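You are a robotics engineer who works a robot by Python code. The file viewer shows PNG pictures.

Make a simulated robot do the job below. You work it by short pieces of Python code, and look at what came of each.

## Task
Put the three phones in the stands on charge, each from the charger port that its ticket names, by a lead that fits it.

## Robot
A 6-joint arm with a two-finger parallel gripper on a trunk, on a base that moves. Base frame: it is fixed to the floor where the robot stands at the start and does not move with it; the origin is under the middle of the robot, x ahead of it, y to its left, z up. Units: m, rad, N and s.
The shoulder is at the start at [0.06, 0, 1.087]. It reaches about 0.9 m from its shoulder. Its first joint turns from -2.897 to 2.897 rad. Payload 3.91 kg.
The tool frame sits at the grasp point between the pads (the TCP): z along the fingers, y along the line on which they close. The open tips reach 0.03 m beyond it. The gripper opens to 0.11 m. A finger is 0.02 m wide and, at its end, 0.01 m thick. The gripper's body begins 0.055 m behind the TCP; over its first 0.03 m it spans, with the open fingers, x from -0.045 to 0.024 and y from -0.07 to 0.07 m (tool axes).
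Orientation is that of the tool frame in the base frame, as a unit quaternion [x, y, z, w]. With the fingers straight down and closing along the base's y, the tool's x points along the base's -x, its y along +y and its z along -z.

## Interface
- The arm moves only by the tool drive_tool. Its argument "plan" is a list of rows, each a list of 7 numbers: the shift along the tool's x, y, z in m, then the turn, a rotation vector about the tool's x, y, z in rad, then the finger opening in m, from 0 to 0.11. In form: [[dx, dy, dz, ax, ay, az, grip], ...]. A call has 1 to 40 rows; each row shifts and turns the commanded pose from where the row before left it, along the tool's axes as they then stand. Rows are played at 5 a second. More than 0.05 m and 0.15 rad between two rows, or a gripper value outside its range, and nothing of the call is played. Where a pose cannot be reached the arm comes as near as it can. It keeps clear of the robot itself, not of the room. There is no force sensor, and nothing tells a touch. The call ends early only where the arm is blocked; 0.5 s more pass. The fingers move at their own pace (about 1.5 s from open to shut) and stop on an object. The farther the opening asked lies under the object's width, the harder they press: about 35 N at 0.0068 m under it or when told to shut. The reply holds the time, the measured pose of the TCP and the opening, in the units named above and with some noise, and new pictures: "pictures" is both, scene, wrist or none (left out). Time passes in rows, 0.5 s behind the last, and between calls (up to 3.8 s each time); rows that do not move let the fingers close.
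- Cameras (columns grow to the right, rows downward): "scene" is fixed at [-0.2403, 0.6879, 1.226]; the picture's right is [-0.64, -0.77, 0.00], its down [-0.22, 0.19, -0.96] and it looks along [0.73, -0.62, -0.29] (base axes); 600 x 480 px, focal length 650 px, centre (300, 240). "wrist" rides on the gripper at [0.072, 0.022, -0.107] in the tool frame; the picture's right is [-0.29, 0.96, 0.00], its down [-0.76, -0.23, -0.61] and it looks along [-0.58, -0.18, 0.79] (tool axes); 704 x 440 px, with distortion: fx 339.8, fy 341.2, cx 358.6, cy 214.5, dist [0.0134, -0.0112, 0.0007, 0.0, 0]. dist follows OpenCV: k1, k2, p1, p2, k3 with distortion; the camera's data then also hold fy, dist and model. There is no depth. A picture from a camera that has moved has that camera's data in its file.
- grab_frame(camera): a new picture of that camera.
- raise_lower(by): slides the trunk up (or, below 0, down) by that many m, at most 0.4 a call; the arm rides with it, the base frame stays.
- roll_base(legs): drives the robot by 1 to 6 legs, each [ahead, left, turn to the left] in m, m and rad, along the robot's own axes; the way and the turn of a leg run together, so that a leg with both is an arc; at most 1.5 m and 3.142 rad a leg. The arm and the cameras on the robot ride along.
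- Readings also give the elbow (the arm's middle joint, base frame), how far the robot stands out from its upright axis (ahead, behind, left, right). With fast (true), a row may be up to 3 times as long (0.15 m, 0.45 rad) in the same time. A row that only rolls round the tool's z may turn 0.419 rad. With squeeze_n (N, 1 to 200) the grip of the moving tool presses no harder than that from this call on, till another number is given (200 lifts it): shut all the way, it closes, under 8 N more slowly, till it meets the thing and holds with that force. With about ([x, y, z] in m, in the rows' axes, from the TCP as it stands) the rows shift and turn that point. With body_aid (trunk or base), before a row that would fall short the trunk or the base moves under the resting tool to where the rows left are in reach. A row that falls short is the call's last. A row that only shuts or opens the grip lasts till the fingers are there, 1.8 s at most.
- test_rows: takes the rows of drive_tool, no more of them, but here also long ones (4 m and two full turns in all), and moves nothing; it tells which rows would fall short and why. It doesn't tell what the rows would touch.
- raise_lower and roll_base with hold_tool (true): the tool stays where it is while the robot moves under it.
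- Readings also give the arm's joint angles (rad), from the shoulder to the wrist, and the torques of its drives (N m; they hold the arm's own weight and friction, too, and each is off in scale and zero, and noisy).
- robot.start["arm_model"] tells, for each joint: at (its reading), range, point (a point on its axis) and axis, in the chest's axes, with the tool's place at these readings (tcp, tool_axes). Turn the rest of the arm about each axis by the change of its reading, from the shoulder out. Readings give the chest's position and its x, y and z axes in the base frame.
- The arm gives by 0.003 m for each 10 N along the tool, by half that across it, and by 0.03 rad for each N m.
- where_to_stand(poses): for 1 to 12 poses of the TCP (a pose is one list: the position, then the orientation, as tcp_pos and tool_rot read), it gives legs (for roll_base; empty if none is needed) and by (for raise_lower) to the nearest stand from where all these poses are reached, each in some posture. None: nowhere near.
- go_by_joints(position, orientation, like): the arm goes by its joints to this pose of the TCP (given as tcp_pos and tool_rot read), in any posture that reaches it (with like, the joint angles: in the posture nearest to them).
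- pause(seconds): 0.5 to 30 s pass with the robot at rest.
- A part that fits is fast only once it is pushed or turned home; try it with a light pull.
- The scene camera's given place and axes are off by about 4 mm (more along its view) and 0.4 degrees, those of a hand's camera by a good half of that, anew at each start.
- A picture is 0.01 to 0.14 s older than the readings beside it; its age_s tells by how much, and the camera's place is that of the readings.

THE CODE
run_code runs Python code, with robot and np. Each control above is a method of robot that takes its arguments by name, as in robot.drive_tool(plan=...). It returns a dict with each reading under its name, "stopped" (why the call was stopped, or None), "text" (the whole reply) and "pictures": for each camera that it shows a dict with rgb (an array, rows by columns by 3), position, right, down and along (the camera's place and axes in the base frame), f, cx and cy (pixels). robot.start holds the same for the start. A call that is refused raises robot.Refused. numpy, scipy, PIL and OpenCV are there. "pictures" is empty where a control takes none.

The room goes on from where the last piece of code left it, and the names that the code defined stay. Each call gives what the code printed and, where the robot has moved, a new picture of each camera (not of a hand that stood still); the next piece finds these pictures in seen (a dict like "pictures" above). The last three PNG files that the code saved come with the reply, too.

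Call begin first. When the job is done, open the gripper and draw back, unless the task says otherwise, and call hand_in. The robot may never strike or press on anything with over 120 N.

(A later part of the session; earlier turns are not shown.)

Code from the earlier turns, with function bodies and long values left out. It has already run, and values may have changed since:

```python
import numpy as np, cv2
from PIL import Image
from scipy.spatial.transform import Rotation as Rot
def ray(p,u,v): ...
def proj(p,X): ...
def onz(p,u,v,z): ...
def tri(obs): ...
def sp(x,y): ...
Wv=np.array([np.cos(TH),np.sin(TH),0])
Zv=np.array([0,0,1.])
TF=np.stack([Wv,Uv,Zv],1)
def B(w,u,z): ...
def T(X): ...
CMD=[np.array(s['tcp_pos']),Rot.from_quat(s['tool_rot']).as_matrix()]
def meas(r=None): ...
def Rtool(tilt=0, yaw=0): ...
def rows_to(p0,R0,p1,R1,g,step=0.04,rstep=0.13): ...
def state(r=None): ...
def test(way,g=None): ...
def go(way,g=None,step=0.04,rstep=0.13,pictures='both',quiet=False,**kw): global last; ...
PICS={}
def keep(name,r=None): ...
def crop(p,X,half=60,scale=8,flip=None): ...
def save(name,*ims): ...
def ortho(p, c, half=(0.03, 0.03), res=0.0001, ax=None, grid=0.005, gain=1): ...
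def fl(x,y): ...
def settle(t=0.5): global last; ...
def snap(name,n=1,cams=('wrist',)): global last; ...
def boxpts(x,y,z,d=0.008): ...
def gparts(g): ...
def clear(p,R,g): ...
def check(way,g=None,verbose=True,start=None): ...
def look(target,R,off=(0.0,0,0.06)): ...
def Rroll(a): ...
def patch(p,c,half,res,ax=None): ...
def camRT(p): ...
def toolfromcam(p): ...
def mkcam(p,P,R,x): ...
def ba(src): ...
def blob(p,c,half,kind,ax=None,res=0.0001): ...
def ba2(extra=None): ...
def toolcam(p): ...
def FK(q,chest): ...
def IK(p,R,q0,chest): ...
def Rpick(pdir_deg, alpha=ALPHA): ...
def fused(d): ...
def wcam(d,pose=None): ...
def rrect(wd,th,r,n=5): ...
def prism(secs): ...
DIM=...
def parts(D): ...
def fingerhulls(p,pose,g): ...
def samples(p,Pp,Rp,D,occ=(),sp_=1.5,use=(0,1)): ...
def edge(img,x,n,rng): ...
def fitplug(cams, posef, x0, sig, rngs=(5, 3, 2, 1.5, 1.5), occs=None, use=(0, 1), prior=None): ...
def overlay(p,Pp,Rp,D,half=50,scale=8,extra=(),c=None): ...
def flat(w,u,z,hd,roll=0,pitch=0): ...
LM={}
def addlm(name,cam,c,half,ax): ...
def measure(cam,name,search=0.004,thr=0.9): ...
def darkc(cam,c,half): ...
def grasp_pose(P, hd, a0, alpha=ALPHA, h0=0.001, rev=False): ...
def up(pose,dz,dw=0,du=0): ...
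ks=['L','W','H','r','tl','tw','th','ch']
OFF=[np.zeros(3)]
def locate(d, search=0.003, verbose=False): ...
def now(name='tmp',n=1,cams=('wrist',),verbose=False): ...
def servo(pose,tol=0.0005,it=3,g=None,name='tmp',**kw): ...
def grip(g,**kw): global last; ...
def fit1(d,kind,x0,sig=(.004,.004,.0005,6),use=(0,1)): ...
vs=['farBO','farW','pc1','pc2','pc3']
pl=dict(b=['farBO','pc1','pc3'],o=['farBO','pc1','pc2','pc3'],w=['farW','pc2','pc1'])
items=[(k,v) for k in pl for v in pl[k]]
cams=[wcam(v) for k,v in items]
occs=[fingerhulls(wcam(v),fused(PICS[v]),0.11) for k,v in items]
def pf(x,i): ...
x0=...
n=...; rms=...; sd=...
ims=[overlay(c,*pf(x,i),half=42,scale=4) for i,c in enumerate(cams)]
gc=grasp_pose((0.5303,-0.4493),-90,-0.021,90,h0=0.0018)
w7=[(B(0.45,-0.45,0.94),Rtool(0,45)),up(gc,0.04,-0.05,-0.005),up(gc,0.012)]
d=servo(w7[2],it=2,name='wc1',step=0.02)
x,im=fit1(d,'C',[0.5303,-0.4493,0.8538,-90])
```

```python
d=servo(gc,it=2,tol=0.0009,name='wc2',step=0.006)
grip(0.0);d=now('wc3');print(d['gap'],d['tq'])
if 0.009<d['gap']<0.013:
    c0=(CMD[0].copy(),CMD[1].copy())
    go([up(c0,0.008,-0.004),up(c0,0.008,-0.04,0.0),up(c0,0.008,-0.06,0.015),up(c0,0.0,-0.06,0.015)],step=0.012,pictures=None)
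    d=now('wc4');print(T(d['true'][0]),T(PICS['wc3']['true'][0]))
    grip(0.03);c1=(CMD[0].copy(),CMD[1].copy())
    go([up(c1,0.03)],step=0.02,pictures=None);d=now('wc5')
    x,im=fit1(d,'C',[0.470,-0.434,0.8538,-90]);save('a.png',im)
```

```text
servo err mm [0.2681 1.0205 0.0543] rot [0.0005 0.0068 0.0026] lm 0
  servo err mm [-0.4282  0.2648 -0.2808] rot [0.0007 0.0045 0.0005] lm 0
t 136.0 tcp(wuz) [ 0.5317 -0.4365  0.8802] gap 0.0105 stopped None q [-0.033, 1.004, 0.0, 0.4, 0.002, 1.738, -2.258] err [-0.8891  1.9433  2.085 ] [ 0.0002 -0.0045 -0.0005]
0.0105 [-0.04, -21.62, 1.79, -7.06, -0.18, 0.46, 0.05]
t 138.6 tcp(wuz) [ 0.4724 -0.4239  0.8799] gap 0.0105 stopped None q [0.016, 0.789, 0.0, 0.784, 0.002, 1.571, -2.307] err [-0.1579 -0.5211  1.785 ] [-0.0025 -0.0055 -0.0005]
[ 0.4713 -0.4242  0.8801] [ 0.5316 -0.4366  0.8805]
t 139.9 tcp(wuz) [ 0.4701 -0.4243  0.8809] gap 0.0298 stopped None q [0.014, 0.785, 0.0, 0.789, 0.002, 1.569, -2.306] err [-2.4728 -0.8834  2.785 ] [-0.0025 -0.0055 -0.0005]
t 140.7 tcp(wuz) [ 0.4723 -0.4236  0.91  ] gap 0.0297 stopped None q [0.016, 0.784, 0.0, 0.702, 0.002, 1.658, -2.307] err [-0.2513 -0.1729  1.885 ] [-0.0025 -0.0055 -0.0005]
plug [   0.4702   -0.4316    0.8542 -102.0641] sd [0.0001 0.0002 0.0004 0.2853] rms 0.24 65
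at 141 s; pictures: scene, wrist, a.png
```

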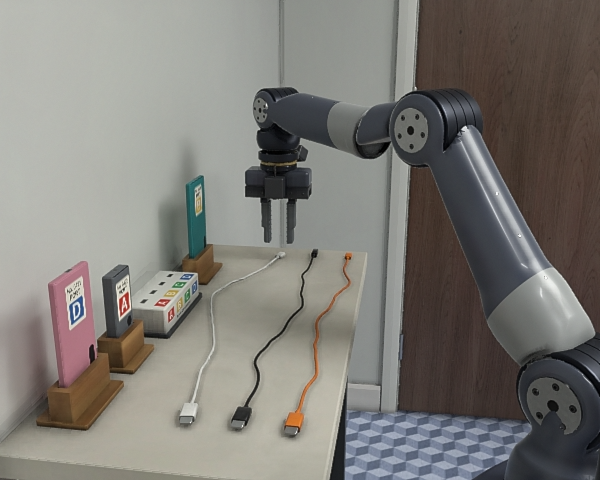

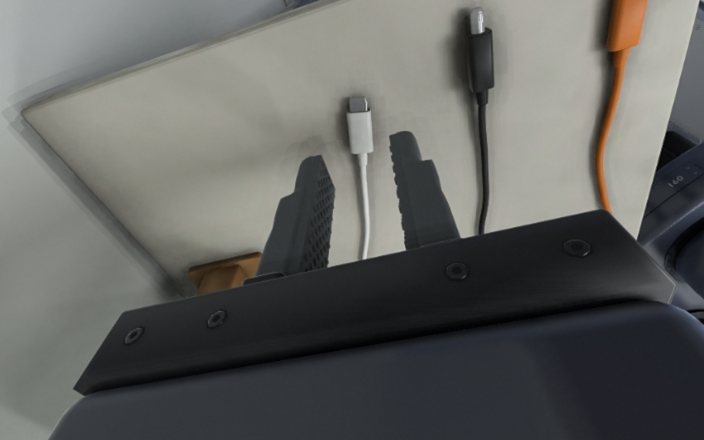

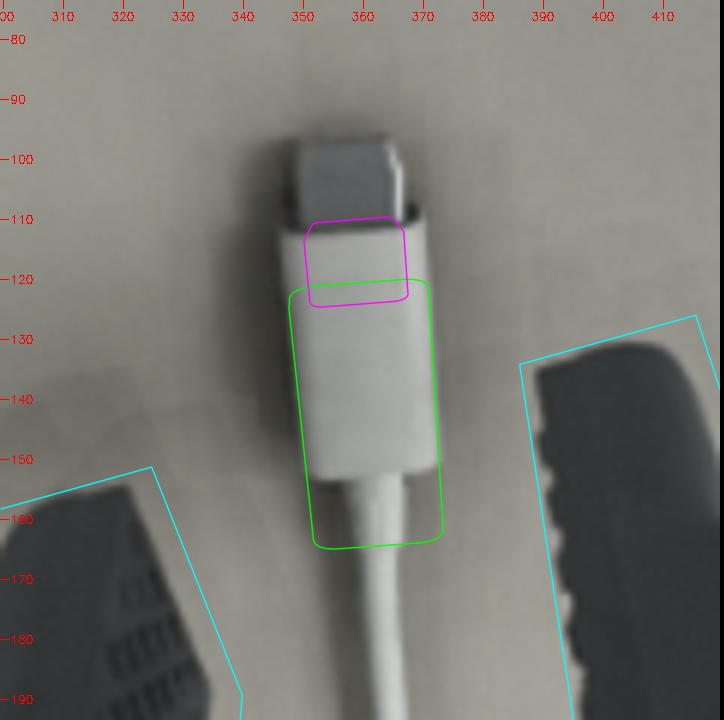

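```python
gA=grasp_pose((0.4708,0.112),94,-0.016,40,h0=0.001)
w8=[(B(0.44,-0.38,0.97),Rtool(10,60)),(B(0.44,-0.2,0.98),Rtool(10,0)),(B(0.44,0.0,0.97),Rtool(0,-60)),up(gA,0.05,-0.005),up(gA,0.012)]
print(check(w8+[gA]),test(w8+[gA]))
go(w8[:-1],pictures=None);OFF[0]=B(0.002,0,-0.0015)
d=servo(w8[-1],it=2,name='wa1',step=0.02)
x,im=fit1(d,'A',[0.4708,0.112,0.8547,94]);save('a.png',im)
```

```text
[ 0.44 -0.38  0.97] {'fing': (40, 'table'), 'body': (37, 'teal'), 'cam': (163, 'table'), 'wrist': (85, 'teal')}
[ 0.44 -0.2   0.98] {'fing': (90, 'table'), 'body': (69, 'teal'), 'cam': (196, 'table'), 'wrist': (136, 'wall')}
[0.44 0.   0.97] {'fing': (90, 'table'), 'body': (81, 'gray'), 'cam': (147, 'pink'), 'wrist': (121, 'wall')}
[0.4679 0.0814 0.927 ] {'fing': (50, 'table'), 'body': (27, 'gray'), 'cam': (74, 'pink'), 'wrist': (61, 'gray')}
[0.4729 0.0814 0.889 ] {'fing': (12, 'table'), 'body': (17, 'grayS'), 'cam': (62, 'pink'), 'wrist': (47, 'gray')}
[0.4729 0.0814 0.877 ] {'fing': (0, 'table'), 'body': (12, 'grayS'), 'cam': (62, 'pink'), 'wrist': (46, 'gray')}
9.303097578361452e-05 every row is in reach
t 148.4 tcp(wuz) [0.4652 0.0836 0.9288] gap 0.0297 stopped None q [-0.639, 0.412, 0.0, 1.442, 0.862, 1.506, 1.26] err [-2.7716  2.1427  1.7629] [0.0053 0.0025 0.0043]
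  servo err mm [ 1.0647 -1.9982 -1.5636] rot [-0.0066 -0.0025 -0.0028] lm 0
  servo err mm [ 0.4953  0.8703 -0.4874] rot [-0.006  -0.0018 -0.0033] lm 0
plug [ 0.4685  0.1132  0.8556 99.0533] sd [0.0001 0.0001 0.0003 0.1809] rms 0.23 102
at 151 s; pictures: scene, wrist, a.png
```

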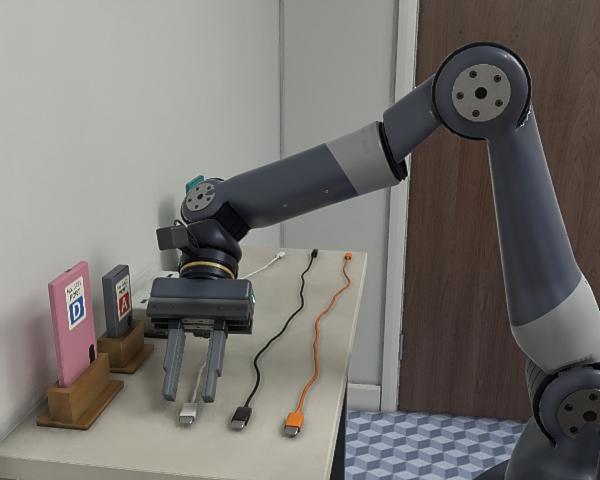

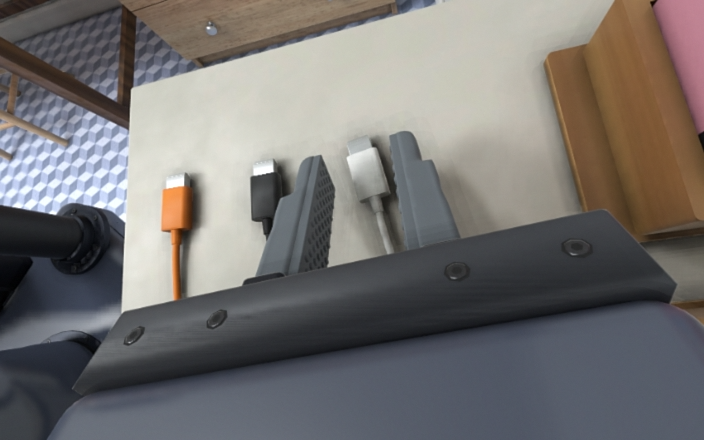

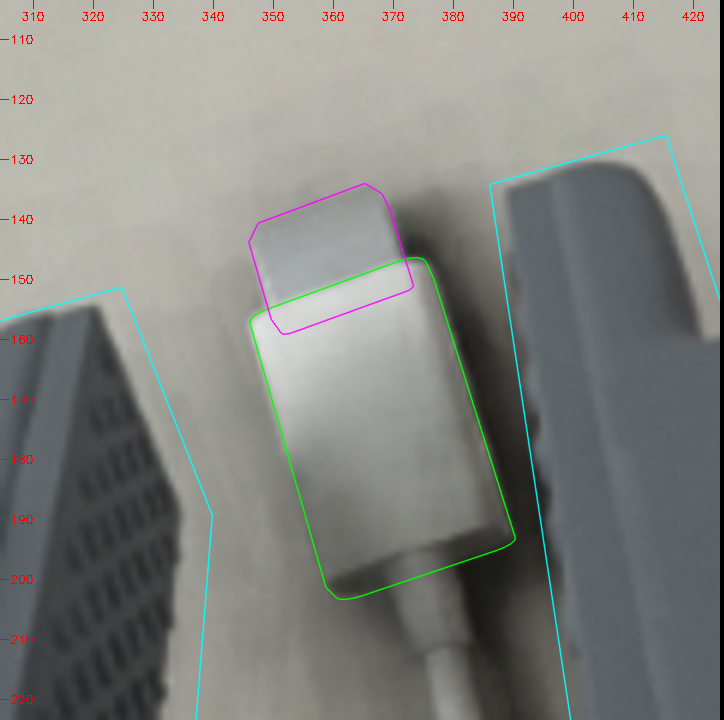

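```python
gA=grasp_pose((0.4699,0.1134),95,-0.016,40,h0=0.0008)
print(check([gA]))
d=servo(gA,it=3,tol=0.0006,name='wa2',step=0.006)
x,im1=fit1(d,'A',x)
grip(0.0);d=now('wa3',2);print(d['gap'],d['tq'],T(d['true'][0]),T(gA[0]))
x,im2=fit1(d,'A',[0.4699,0.1134,0.8547,95]);save('a.png',im1,im2)
```

```text
[0.4726 0.0829 0.8768] {'fing': (0, 'table'), 'body': (11, 'grayS'), 'cam': (61, 'pink'), 'wrist': (44, 'gray')}
-0.00010696902421636345
  servo err mm [-0.0166 -0.2792 -0.7742] rot [ 0.0007 -0.0022  0.    ] lm 0
  servo err mm [-0.0382 -0.1921 -0.7576] rot [ 0.0006 -0.0044 -0.0003] lm 0
  servo err mm [ 0.1293 -0.1412 -0.7383] rot [ 0.0009 -0.004  -0.0001] lm 0
plug [ 0.4692  0.1133  0.8567 98.759 ] sd [0.0001 0.0001 0.0003 0.1419] rms 0.20 116
t 154.8 tcp(wuz) [0.473  0.0822 0.8779] gap 0.0148 stopped None q [-0.639, 0.497, 0.0, 1.496, 0.876, 1.428, 1.14] err [-3.0952  0.8921  6.1456] [-0.0039  0.008   0.0014]
0.0148 [-1.03, -11.16, 1.68, -5.0, -0.12, -0.18, 0.02] [0.4721 0.0826 0.8779] [0.4726 0.0829 0.8768]
plug [ 0.4679  0.1148  0.8548 97.1964] sd [0.0001 0.0002 0.0004 0.6603] rms 0.14 42
at 155 s; pictures: scene, wrist, a.png
```

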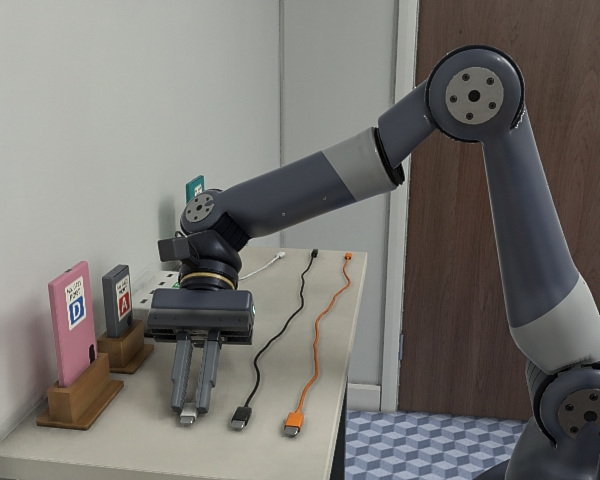

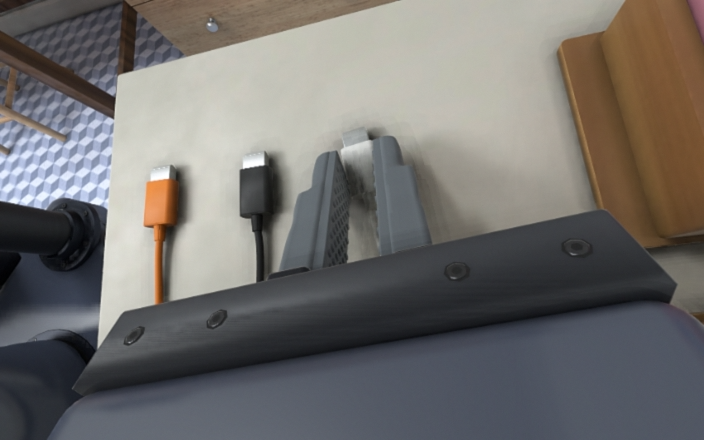

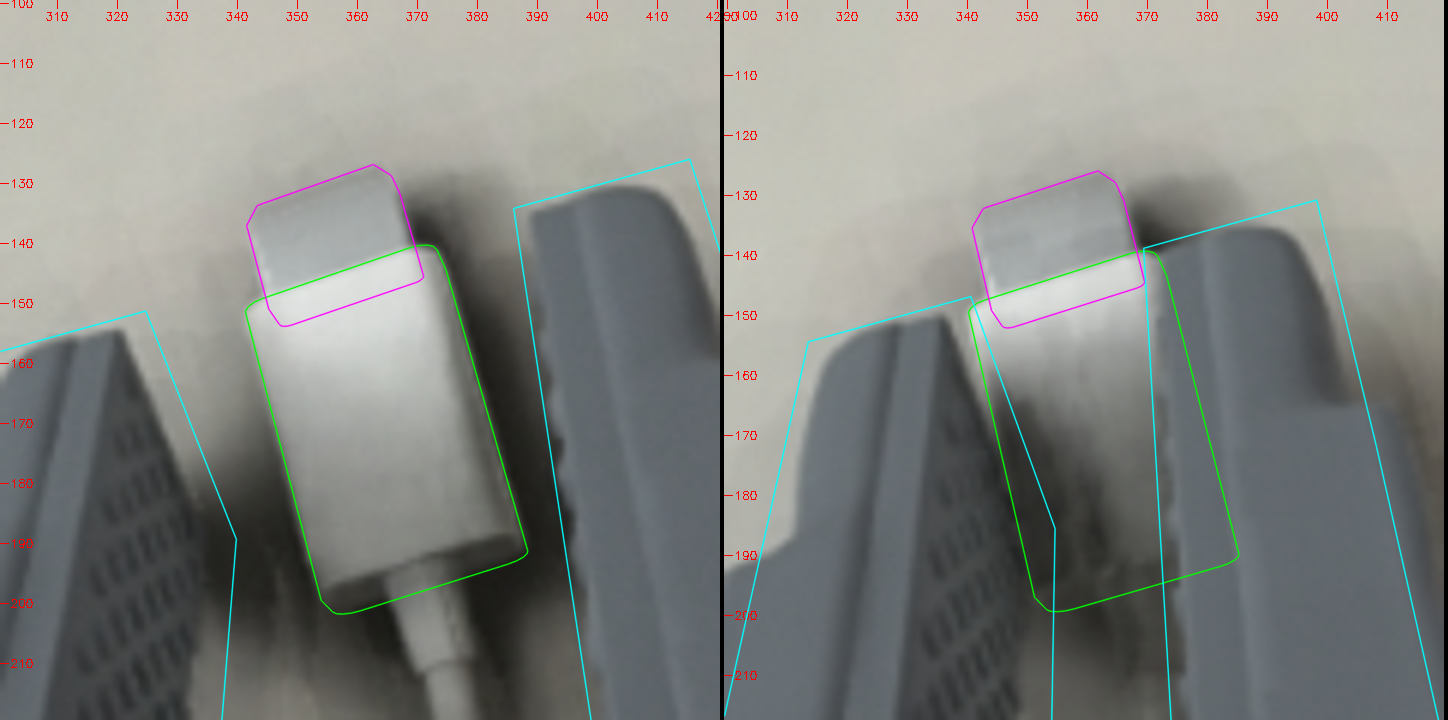

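```python
ZTIP=0.030
def inhand_from(d,x):
    Pp,Rp=flat(*x);P,R=d['true'];return R.T@(Pp-P),R.T@Rp
IH=list(inhand_from(d,x));print(IH)
def fit_hand(d,kind,IH,sig=(.001,.001,.0004,.02,.02,.05),rngs=(3,2,1.5,1.5),show=True):
    cam=toolcam(d['wrist']);occ=fingerhulls(cam,(np.zeros(3),np.eye(3)),d['gap']+0.0016)
    pf=lambda x,i:(IH[0]+IH[1]@x[:3],IH[1]@Rot.from_rotvec(x[3:]).as_matrix(),DIM[kind])
    x,sd,rms,n=fitplug([cam],pf,np.zeros(6),sig,occs=[occ],rngs=rngs)
    print('  inhand d(a,b,h)mm',x[:3]*1000,'rot deg',np.degrees(x[3:]),'sd',sd[:3]*1000,np.degrees(sd[3:]),'rms %.2f'%rms,n)
    return list(pf(x,0)[:2]),overlay(cam,*pf(x,0),half=40,scale=9)
c0=(CMD[0].copy(),CMD[1].copy())
go([up(c0,0.015,-0.002)],step=0.005,pictures=None)
go([up(c0,0.06,-0.01,-0.02)],step=0.02,pictures=None);d=now('wa4',2)
IH2,im=fit_hand(d,'A',IH);save('a.png',im)
```

```text
[array([ 0.0029, -0.0015,  0.0397]), array([[ 0.636 , -0.0256,  0.7712],
       [-0.0405, -0.9992,  0.0002],
       [ 0.7706, -0.0314, -0.6365]])]
t 156.4 tcp(wuz) [0.4702 0.0832 0.8906] gap 0.0148 stopped None q [-0.641, 0.475, 0.0, 1.482, 0.869, 1.447, 1.169] err [-3.9247  1.9137  3.8456] [0.0015 0.0038 0.0011]
t 157.5 tcp(wuz) [0.462  0.0621 0.9349] gap 0.0148 stopped None q [-0.592, 0.41, 0.0, 1.424, 0.848, 1.562, 1.232] err [-4.0569  0.8389  3.1456] [0.0015 0.0038 0.0011]
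  inhand d(a,b,h)mm [-0.057  -0.1306  0.0138] rot deg [0.8357 0.6232 0.0429] sd [0.1591 0.0933 0.3104] [1.0653 0.4675 0.6406] rms 0.20 47
at 158 s; pictures: scene, wrist, a.png
```

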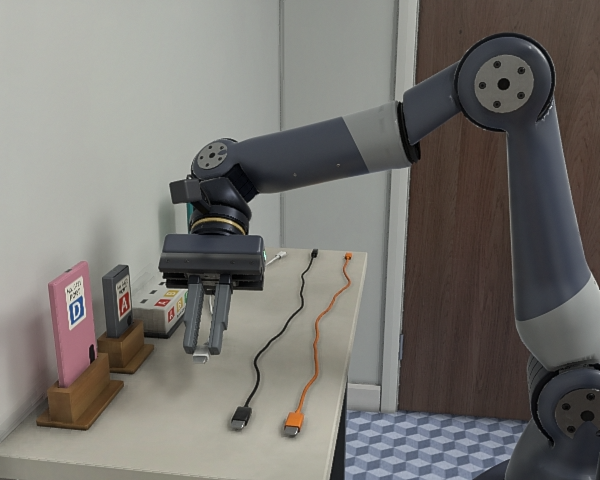

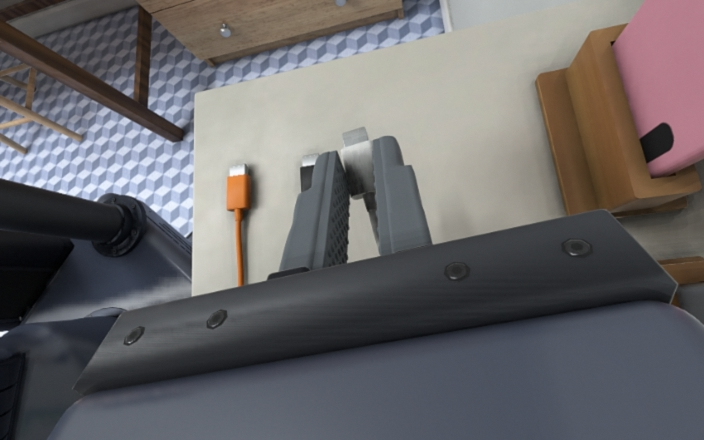

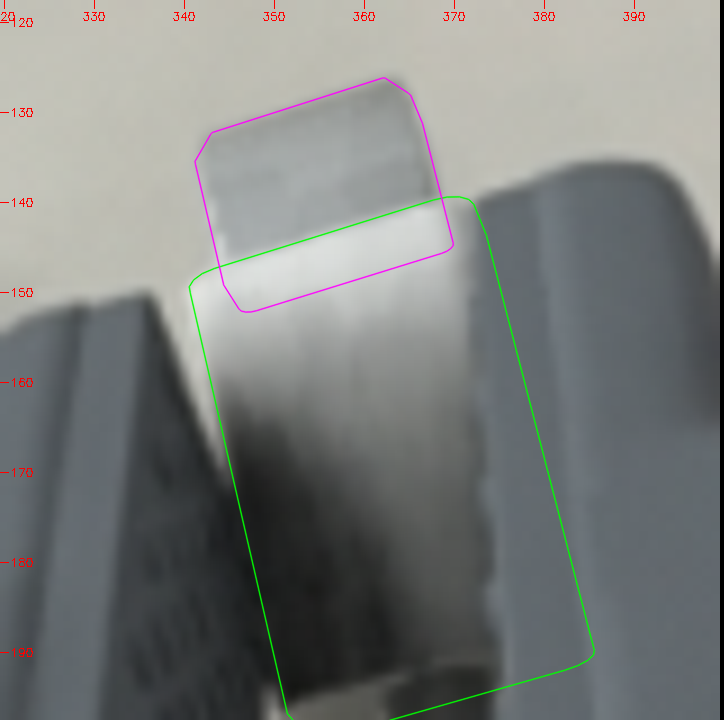

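```python
IH=IH2
YAW=-0.48
def Rins(yaw=YAW):
    # plug frame when plugged in: a down, h toward the robot
    a=-Zv;h=-(Rot.from_euler('z',yaw,degrees=True).as_matrix()@Wv);return np.stack([a,np.cross(h,a),h],1)
def tool_for(tip,kind,IH,Rp=None):
    Rp=Rins() if Rp is None else Rp
    R=Rp@IH[1].T;Pf=B(*tip)-Rp[:,0]*DIM[kind]['tl']/1000
    return Pf-R@IH[0],R
SK={k:LM['ch_s'+k]['c']-[0,0,0.0003] for k in 'ABCD'};SK.update({k:LM[k+'_s']['c']-[0,0,0.0003] for k in('teal','gray','pink')})
tp=tool_for(SK['D']+[0,0,0.015],'A',IH);print(T(tp[0]),tp[1].T@TF)
w9=[(B(0.46,0.03,0.97),Rpick(95,70)),(B(0.46,-0.03,0.98),Rtool(0,-50)),(B(0.47,-0.08,0.97),Rtool(30,-10)),(B(0.49,-0.12,0.96),tp[1])]
print(check(w9),test(w9))
r=go(w9[:2],step=0.025,rstep=0.1);a=r['pictures']
r=go(w9[2:],step=0.025,rstep=0.1);save('a.png',a['scene']['rgb'],a['wrist']['rgb'])
```

```text
[ 0.5717 -0.1982  0.9474] [[-0.7783  0.0213 -0.6276]
 [-0.0059  0.9991  0.0413]
 [ 0.6279  0.0359 -0.7775]]
[0.46 0.03 0.97] {'fing': (61, 'table'), 'body': (31, 'gray'), 'cam': (87, 'pink'), 'wrist': (84, 'gray')}
[ 0.46 -0.03  0.98] {'fing': (90, 'table'), 'body': (60, 'gray'), 'cam': (114, 'pink'), 'wrist': (93, 'wall')}
[ 0.47 -0.08  0.97] {'fing': (84, 'charger'), 'body': (81, 'gray'), 'cam': (150, 'table'), 'wrist': (107, 'wall')}
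[ 0.49 -0.12  0.96] {'fing': (65, 'charger'), 'body': (114, 'gray'), 'cam': (118, 'table'), 'wrist': (191, 'wall')}
0.03134711205429627 every row is in reach
t 161.1 tcp(wuz) [ 0.4582 -0.0305  0.983 ] gap 0.0148 stopped None q [-0.744, 0.286, 0.0, 1.218, 0.0, 1.635, 0.895] err [-1.844  -0.4603  3.    ] [ 0.002  -0.0002  0.0023]
t 164.1 tcp(wuz) [ 0.489  -0.1205  0.9632] gap 0.0147 stopped None q [-0.447, 0.079, 0.0, 1.648, 0.297, 0.782, -0.408] err [-1.0077 -0.5112  3.2   ] [ 0.0002 -0.0014  0.0015]
at 164 s; pictures: scene, wrist, a.png
```

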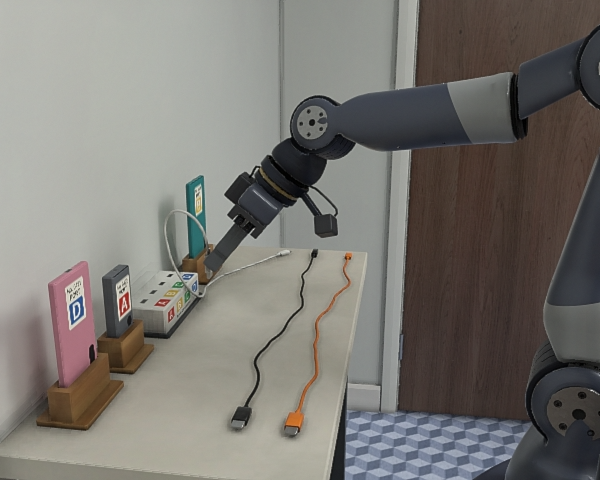

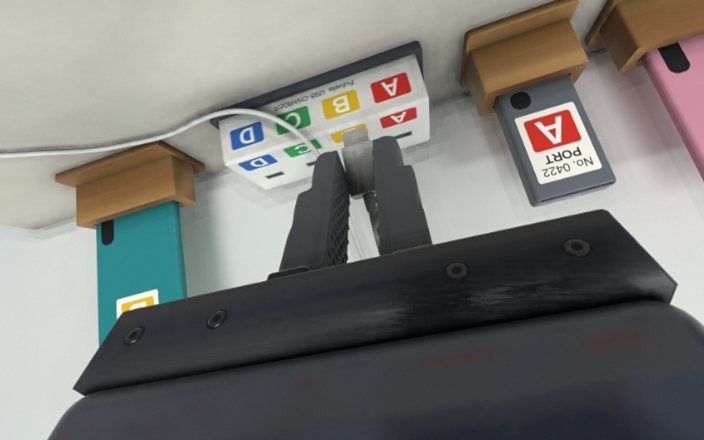

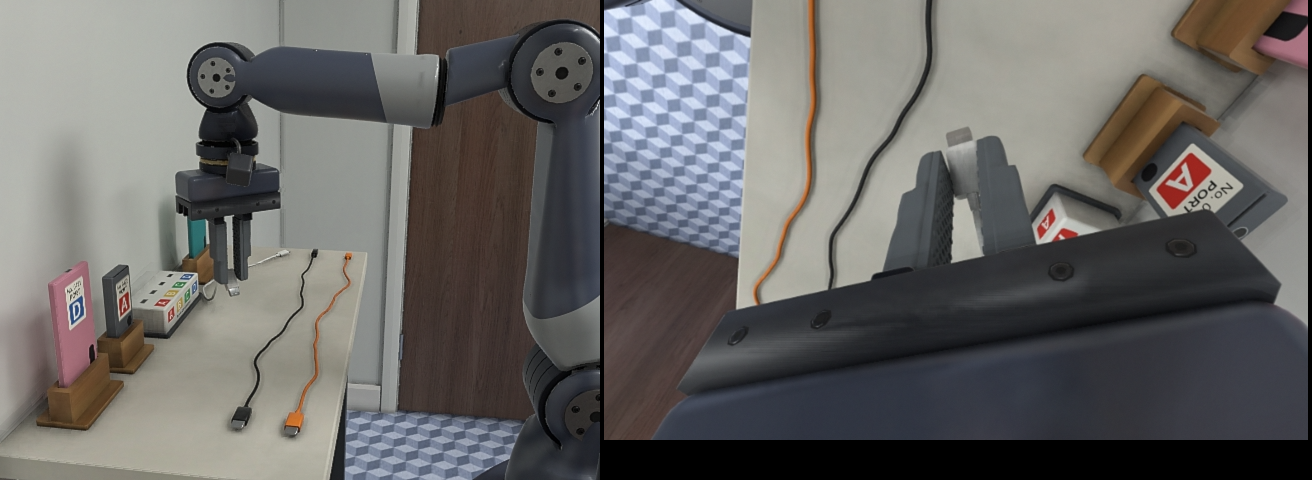

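```python
w10=[(B(0.50,-0.08,0.99),tp[1]),(B(0.555,-0.10,0.99),tp[1])]
print(check(w10));r=go(w10,step=0.02);a=r['pictures']
w11=[(B(0.568,-0.19,0.965),tp[1])]
print(check(w11));r=go(w11,step=0.02)
save('a.png',crop(a['scene'],(190,260),(100,100),4),crop(r['pictures']['scene'],(190,260),(100,100),4))
```

```text
[ 0.5  -0.08  0.99] {'fing': (68, 'gray'), 'body': (117, 'gray'), 'cam': (128, 'table'), 'wrist': (189, 'wall')}
[ 0.555 -0.1    0.99 ] {'fing': (52, 'wall'), 'body': (78, 'wall'), 'cam': (148, 'table'), 'wrist': (134, 'wall')}
0.052320479344299176
t 165.7 tcp(wuz) [ 0.5522 -0.1006  0.9913] gap 0.0147 stopped None q [-0.541, 0.218, 0.0, 1.41, 0.197, 0.855, -0.25] err [-2.8172 -0.5526  1.3   ] [-0.0011  0.0007 -0.    ]
[ 0.568 -0.19   0.965] {'fing': (39, 'wall'), 'body': (27, 'teal'), 'cam': (123, 'table'), 'wrist': (121, 'wall')}
0.02707081529930539
t 167.2 tcp(wuz) [ 0.5656 -0.1903  0.9676] gap 0.0147 stopped None q [-0.335, 0.333, 0.0, 1.342, 0.363, 0.866, -0.529] err [-2.4307 -0.3148  2.6   ] [-0.0011  0.0007 -0.    ]
at 167 s; pictures: scene, wrist, a.png
```

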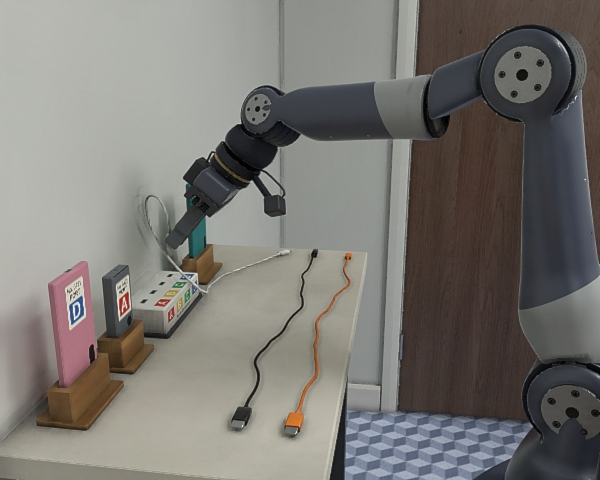

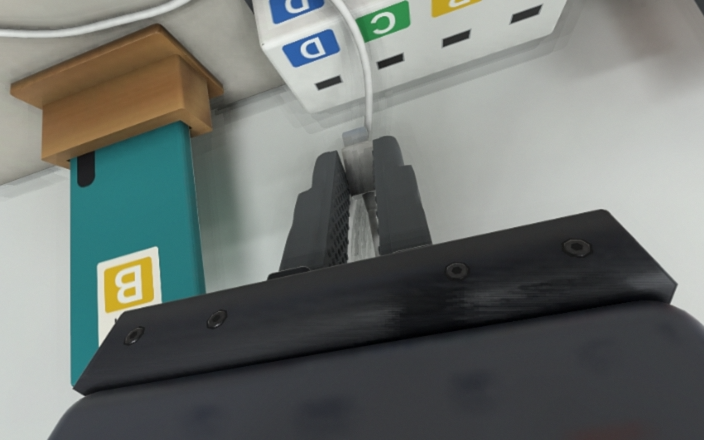

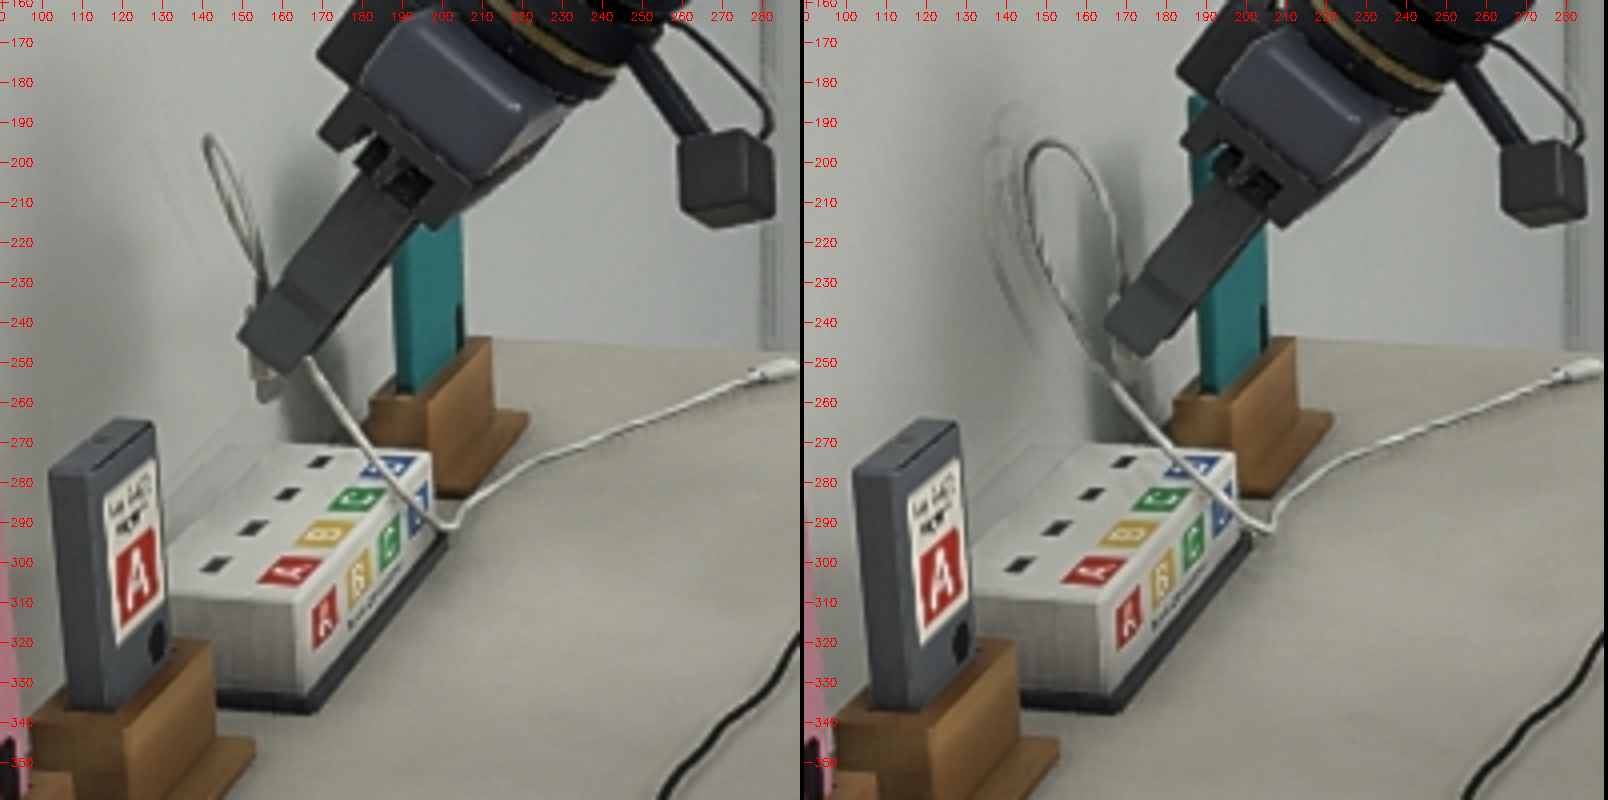

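```python
OFF[0]=B(0.0026,0.0003,-0.002)
def withoff(p): return (p[0]+OFF[0],p[1])
w12=[withoff(tool_for(SK['D']+[-0.003,0.075,0.035],'A',IH)),withoff(tool_for(SK['D']+[-0.003,0.075,0.007],'A',IH))]
print(check(w12));r=go(w12,step=0.015);a=r['pictures']
w13=[withoff(tool_for(SK['D']+[0,0.0,0.007],'A',IH))]
print(check(w13));r=go(w13,step=0.01)
save('a.png',crop(a['scene'],(190,260),(100,100),4),crop(r['pictures']['scene'],(190,260),(100,100),4));save('b.png',a['wrist']['rgb'])
```

```text
[ 0.5713 -0.1229  0.9654] {'fing': (36, 'wall'), 'body': (38, 'teal'), 'cam': (123, 'table'), 'wrist': (118, 'wall')}
[ 0.5713 -0.1229  0.9374] {'fing': (16, 'charger'), 'body': (47, 'gray'), 'cam': (95, 'table'), 'wrist': (118, 'wall')}
0.016427136903792383
t 169.0 tcp(wuz) [ 0.5687 -0.1229  0.9387] gap 0.0147 stopped None q [-0.492, 0.302, 0.0, 1.468, 0.271, 0.728, -0.361] err [-2.5982 -0.0488  1.2602] [-0.0011  0.0007 -0.    ]
[ 0.5743 -0.1979  0.9374] {'fing': (16, 'charger'), 'body': (9, 'teal'), 'cam': (95, 'table'), 'wrist': (95, 'teal')}
0.00920363690497431
t 171.1 tcp(wuz) [ 0.5708 -0.1976  0.9385] gap 0.0147 stopped None q [-0.325, 0.37, 0.0, 1.382, 0.396, 0.801, -0.579] err [-3.5361  0.329   1.0602] [-0.0011  0.0007 -0.    ]
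at 171 s; pictures: scene, wrist, a.png, b.png
```

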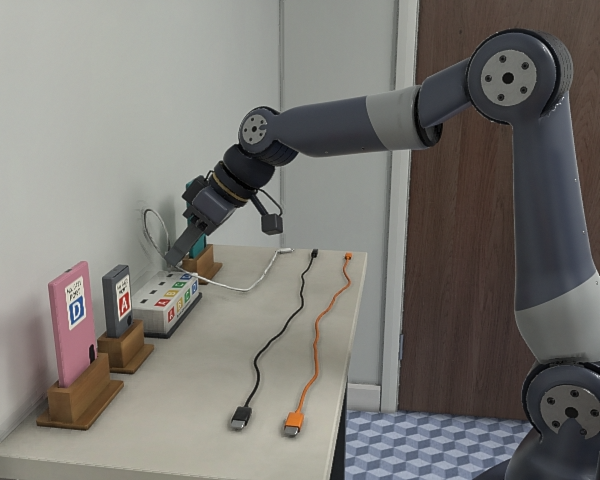

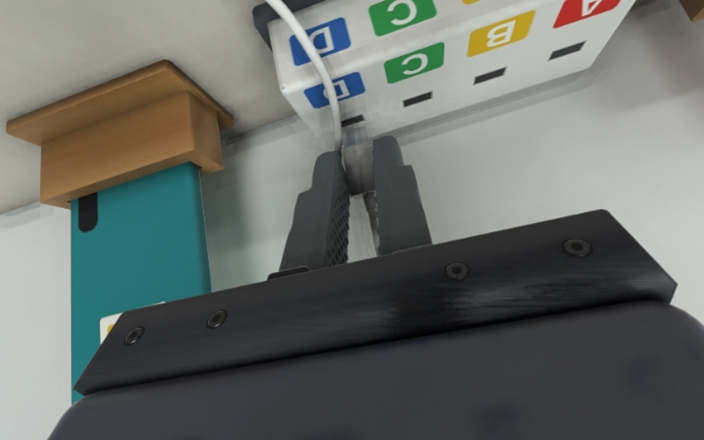

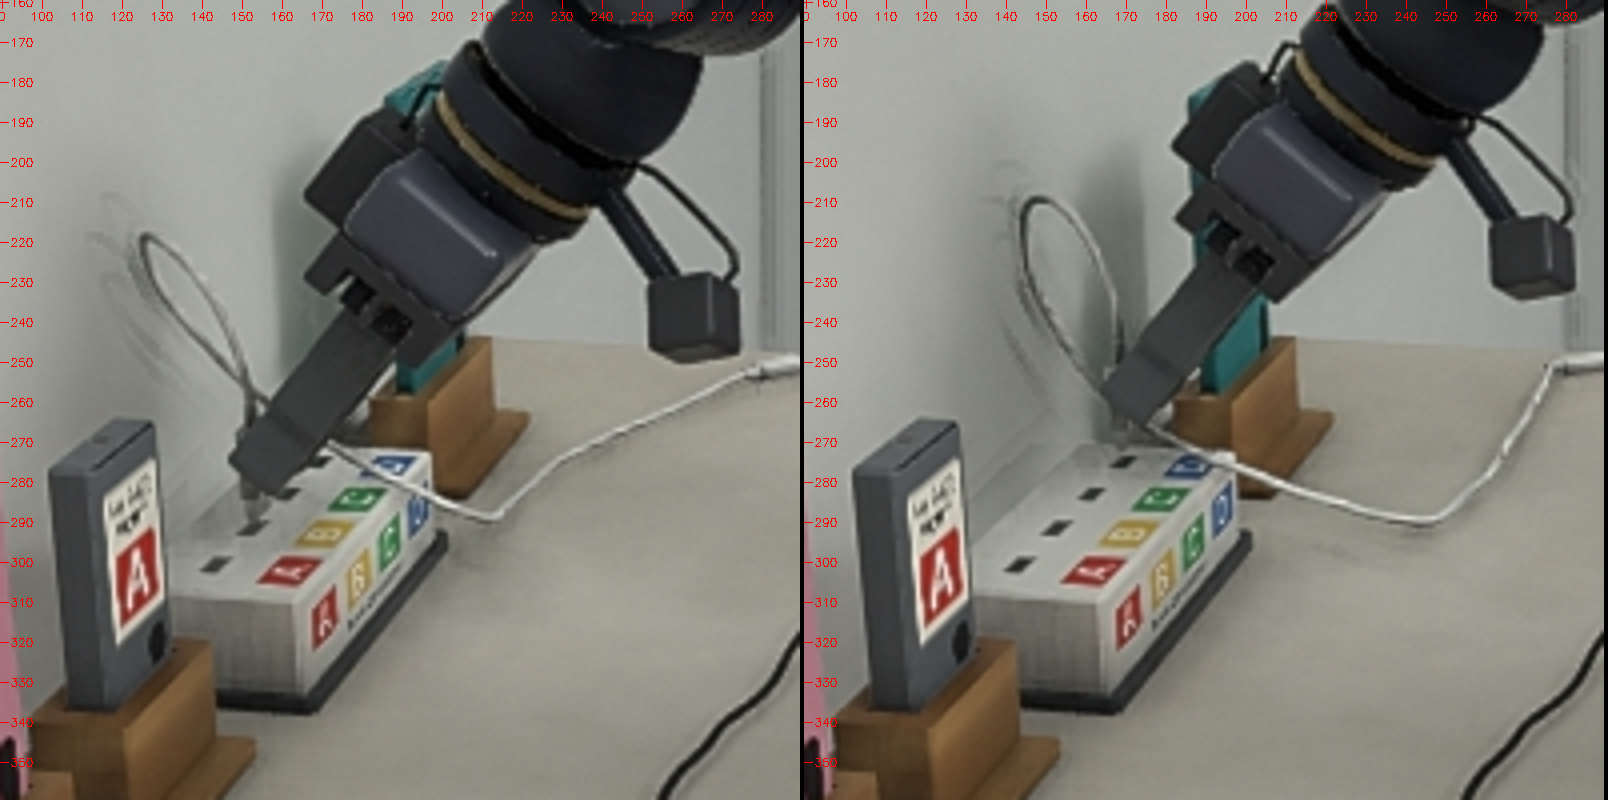

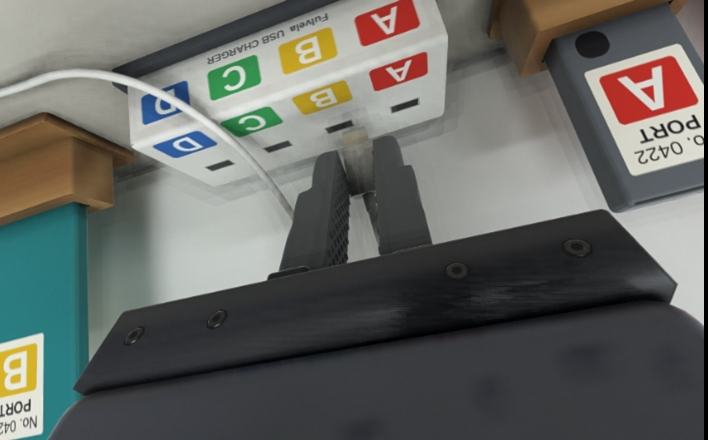

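```python
d=now('wd1',3,('wrist','scene'),True)
def plugnow(d,IH,kind,sock):
    P,R=d['true'];Pf=P+R@IH[0];Rp=R@IH[1];tip=T(Pf+Rp[:,0]*DIM[kind]['tl']/1000)
    e=tip-sock;re=Rot.from_matrix(Rp@Rins().T).as_rotvec()
    print('  tip-socket mm',e*1000,'tilt deg(w,u,z)',np.degrees(T(re)),'lm',d['nlm'],'cmd-true',T(CMD[0]-P)*1000,'tq',d['tq'])
    return e,Pf,Rp
def sockpoly(kind,sock):
    a,b={'A':(.0066,.0028),'C':(.0047,.0018),'R':(.003,.003)}[kind]
    return np.array([B(*(sock+[sb*b,sa*a,0.0003])) for sa,sb in((1,1),(1,-1),(-1,-1),(-1,1))])
def view(d,IH,kind,sock,half=40,scale=9):
    e,Pf,Rp=plugnow(d,IH,kind,sock)
    return overlay(d['cam'],Pf,Rp,DIM[kind],half=half,scale=scale,extra=[proj(d['cam'],sockpoly(kind,sock))],c=proj(d['cam'],Pf+Rp[:,0]*0.005))
save('a.png',view(d,IH,'A',SK['D']),crop(d['scene'],(172,262),30,12))
```

```text
locate 5 rms 0.011 corr mm [0.1694 0.1361 0.4104]
  tip-socket mm [-1.2029  0.781   6.4958] tilt deg(w,u,z) [-0.0137  0.0373 -0.0531] lm 5 cmd-true [ 3.776  -0.512  -1.5106] tq [-0.45, -14.36, 1.62, -8.36, 0.29, -0.43, 0.03]
at 172 s; pictures: scene, wrist, a.png
```

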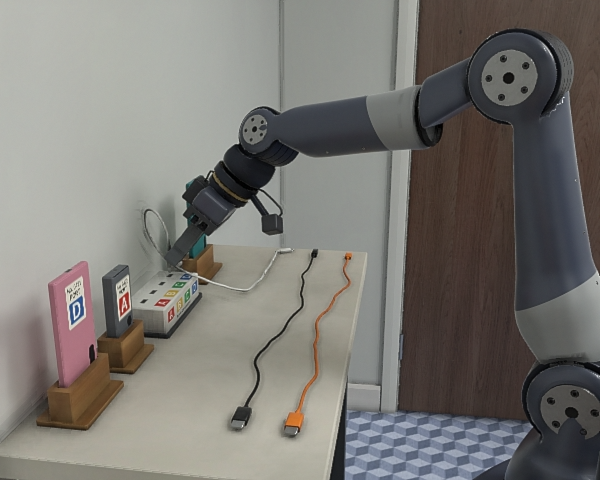

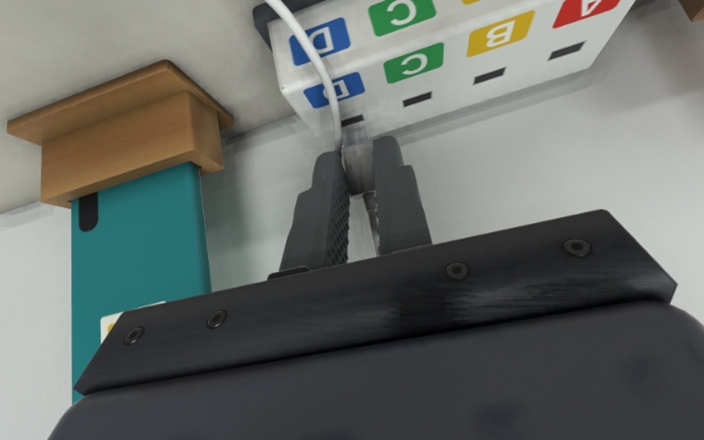

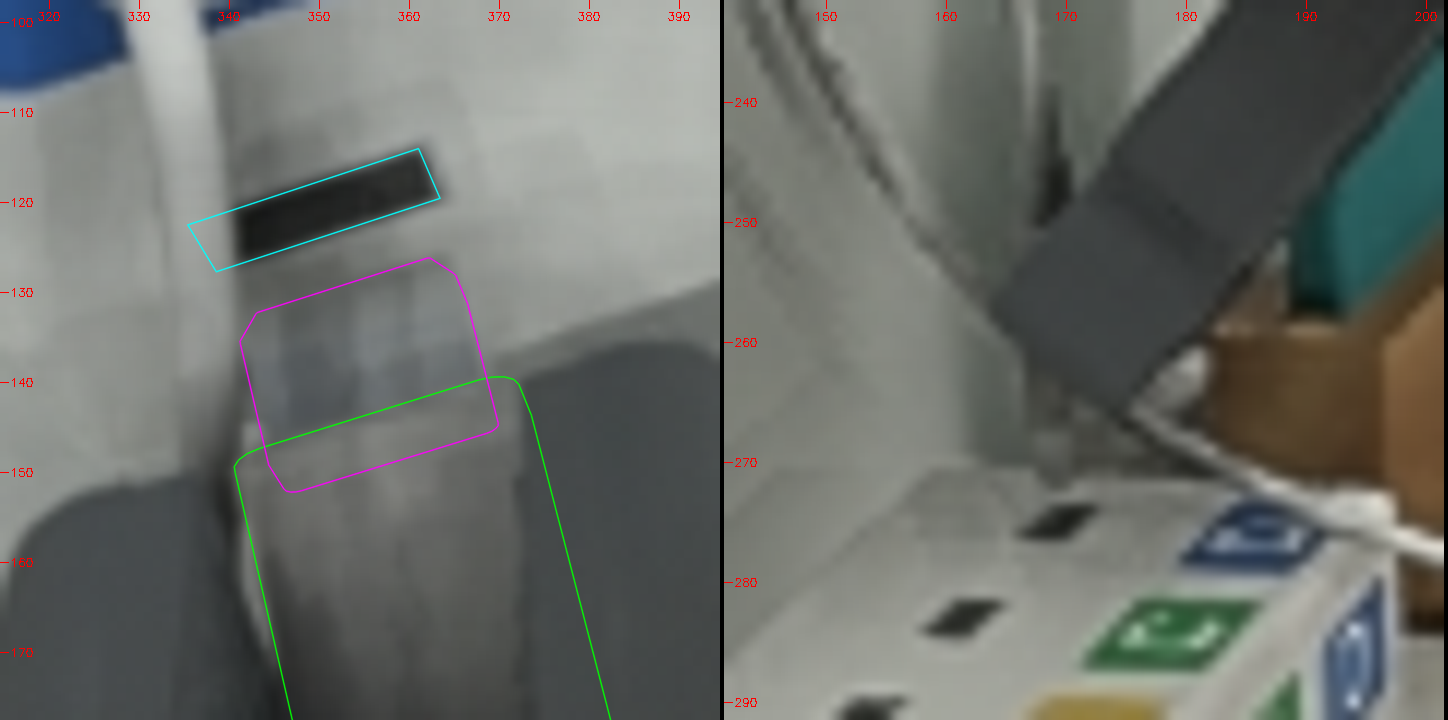

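```python
for yw in(-20,-30,-40):
    for uu in(-0.225,-0.24):
        ps=tool_for(np.array([0.592,uu,0.896]),'A',IH,Rins(yw));print(yw,uu,{k:(round(v[0]*1000),v[1]) for k,v in clear(*ps,0.015).items()})
```

```text
-20 -0.225 {'fing': (17, 'charger'), 'body': (31, 'teal'), 'cam': (96, 'table'), 'wrist': (100, 'wall')}
-20 -0.24 {'fing': (18, 'charger'), 'body': (26, 'teal'), 'cam': (96, 'table'), 'wrist': (100, 'wall')}
-30 -0.225 {'fing': (17, 'charger'), 'body': (28, 'wall'), 'cam': (96, 'table'), 'wrist': (86, 'wall')}
-30 -0.24 {'fing': (18, 'charger'), 'body': (28, 'wall'), 'cam': (96, 'table'), 'wrist': (86, 'wall')}
-40 -0.225 {'fing': (17, 'charger'), 'body': (16, 'wall'), 'cam': (83, 'charger'), 'wrist': (72, 'wall')}
-40 -0.24 {'fing': (18, 'charger'), 'body': (16, 'wall'), 'cam': (83, 'charger'), 'wrist': (72, 'wall')}
at 172 s; pictures: none, as the robot has not moved
```

```python
tf=lambda w,u,z,yw=YAW: withoff(tool_for(np.array([w,u,z]),'A',IH,Rins(yw)))
w14=[tf(0.592,-0.198,0.898,-22),tf(0.592,-0.243,0.898,-22),tf(0.592,-0.243,0.886,-22)]
print(check(w14),test(w14));r=go(w14,step=0.01,rstep=0.06);a=r['pictures']
w15=[tf(0.592,-0.243,0.901,-22),tf(0.593,-0.198,0.901,-22),tf(0.5945,-0.198,0.899)]
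print(check(w15));r=go(w15,step=0.01,rstep=0.06)
save('a.png',crop(a['scene'],(200,260),(100,100),4),crop(r['pictures']['scene'],(200,260),(100,100),4));save('b.png',a['wrist']['rgb'])
```

```text
[ 0.5734 -0.1895  0.9376] {'fing': (16, 'charger'), 'body': (19, 'teal'), 'cam': (95, 'table'), 'wrist': (95, 'wall')}
[ 0.5734 -0.2345  0.9376] {'fing': (17, 'charger'), 'body': (24, 'teal'), 'cam': (96, 'table'), 'wrist': (95, 'wall')}
[ 0.5734 -0.2345  0.9256] {'fing': (10, 'charger'), 'body': (24, 'teal'), 'cam': (84, 'table'), 'wrist': (95, 'wall')}
0.00968124039209463 every row is in reach
t 174.7 tcp(wuz) [ 0.57   -0.2353  0.9255] gap 0.0147 stopped None q [-0.351, 0.386, 0.0, 1.4, 0.058, 0.679, -0.017] err [-3.4394 -0.8228 -0.102 ] [-0.0035  0.0026  0.0013]
[ 0.5734 -0.2345  0.9406] {'fing': (15, 'charger'), 'body': (24, 'teal'), 'cam': (91, 'table'), 'wrist': (95, 'wall')}
[ 0.5744 -0.1895  0.9406] {'fing': (20, 'charger'), 'body': (29, 'teal'), 'cam': (99, 'table'), 'wrist': (94, 'wall')}
[ 0.5744 -0.1978  0.9386] {'fing': (18, 'charger'), 'body': (9, 'teal'), 'cam': (97, 'table'), 'wrist': (96, 'teal')}
0.009205127106948206
t 177.8 tcp(wuz) [ 0.573  -0.1958  0.9404] gap 0.0147 stopped None q [-0.326, 0.375, 0.0, 1.372, 0.393, 0.806, -0.574] err [-1.3618  2.0473  1.798 ] [-0.0026  0.0021 -0.0022]
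at 178 s; pictures: scene, wrist, a.png, b.png
```

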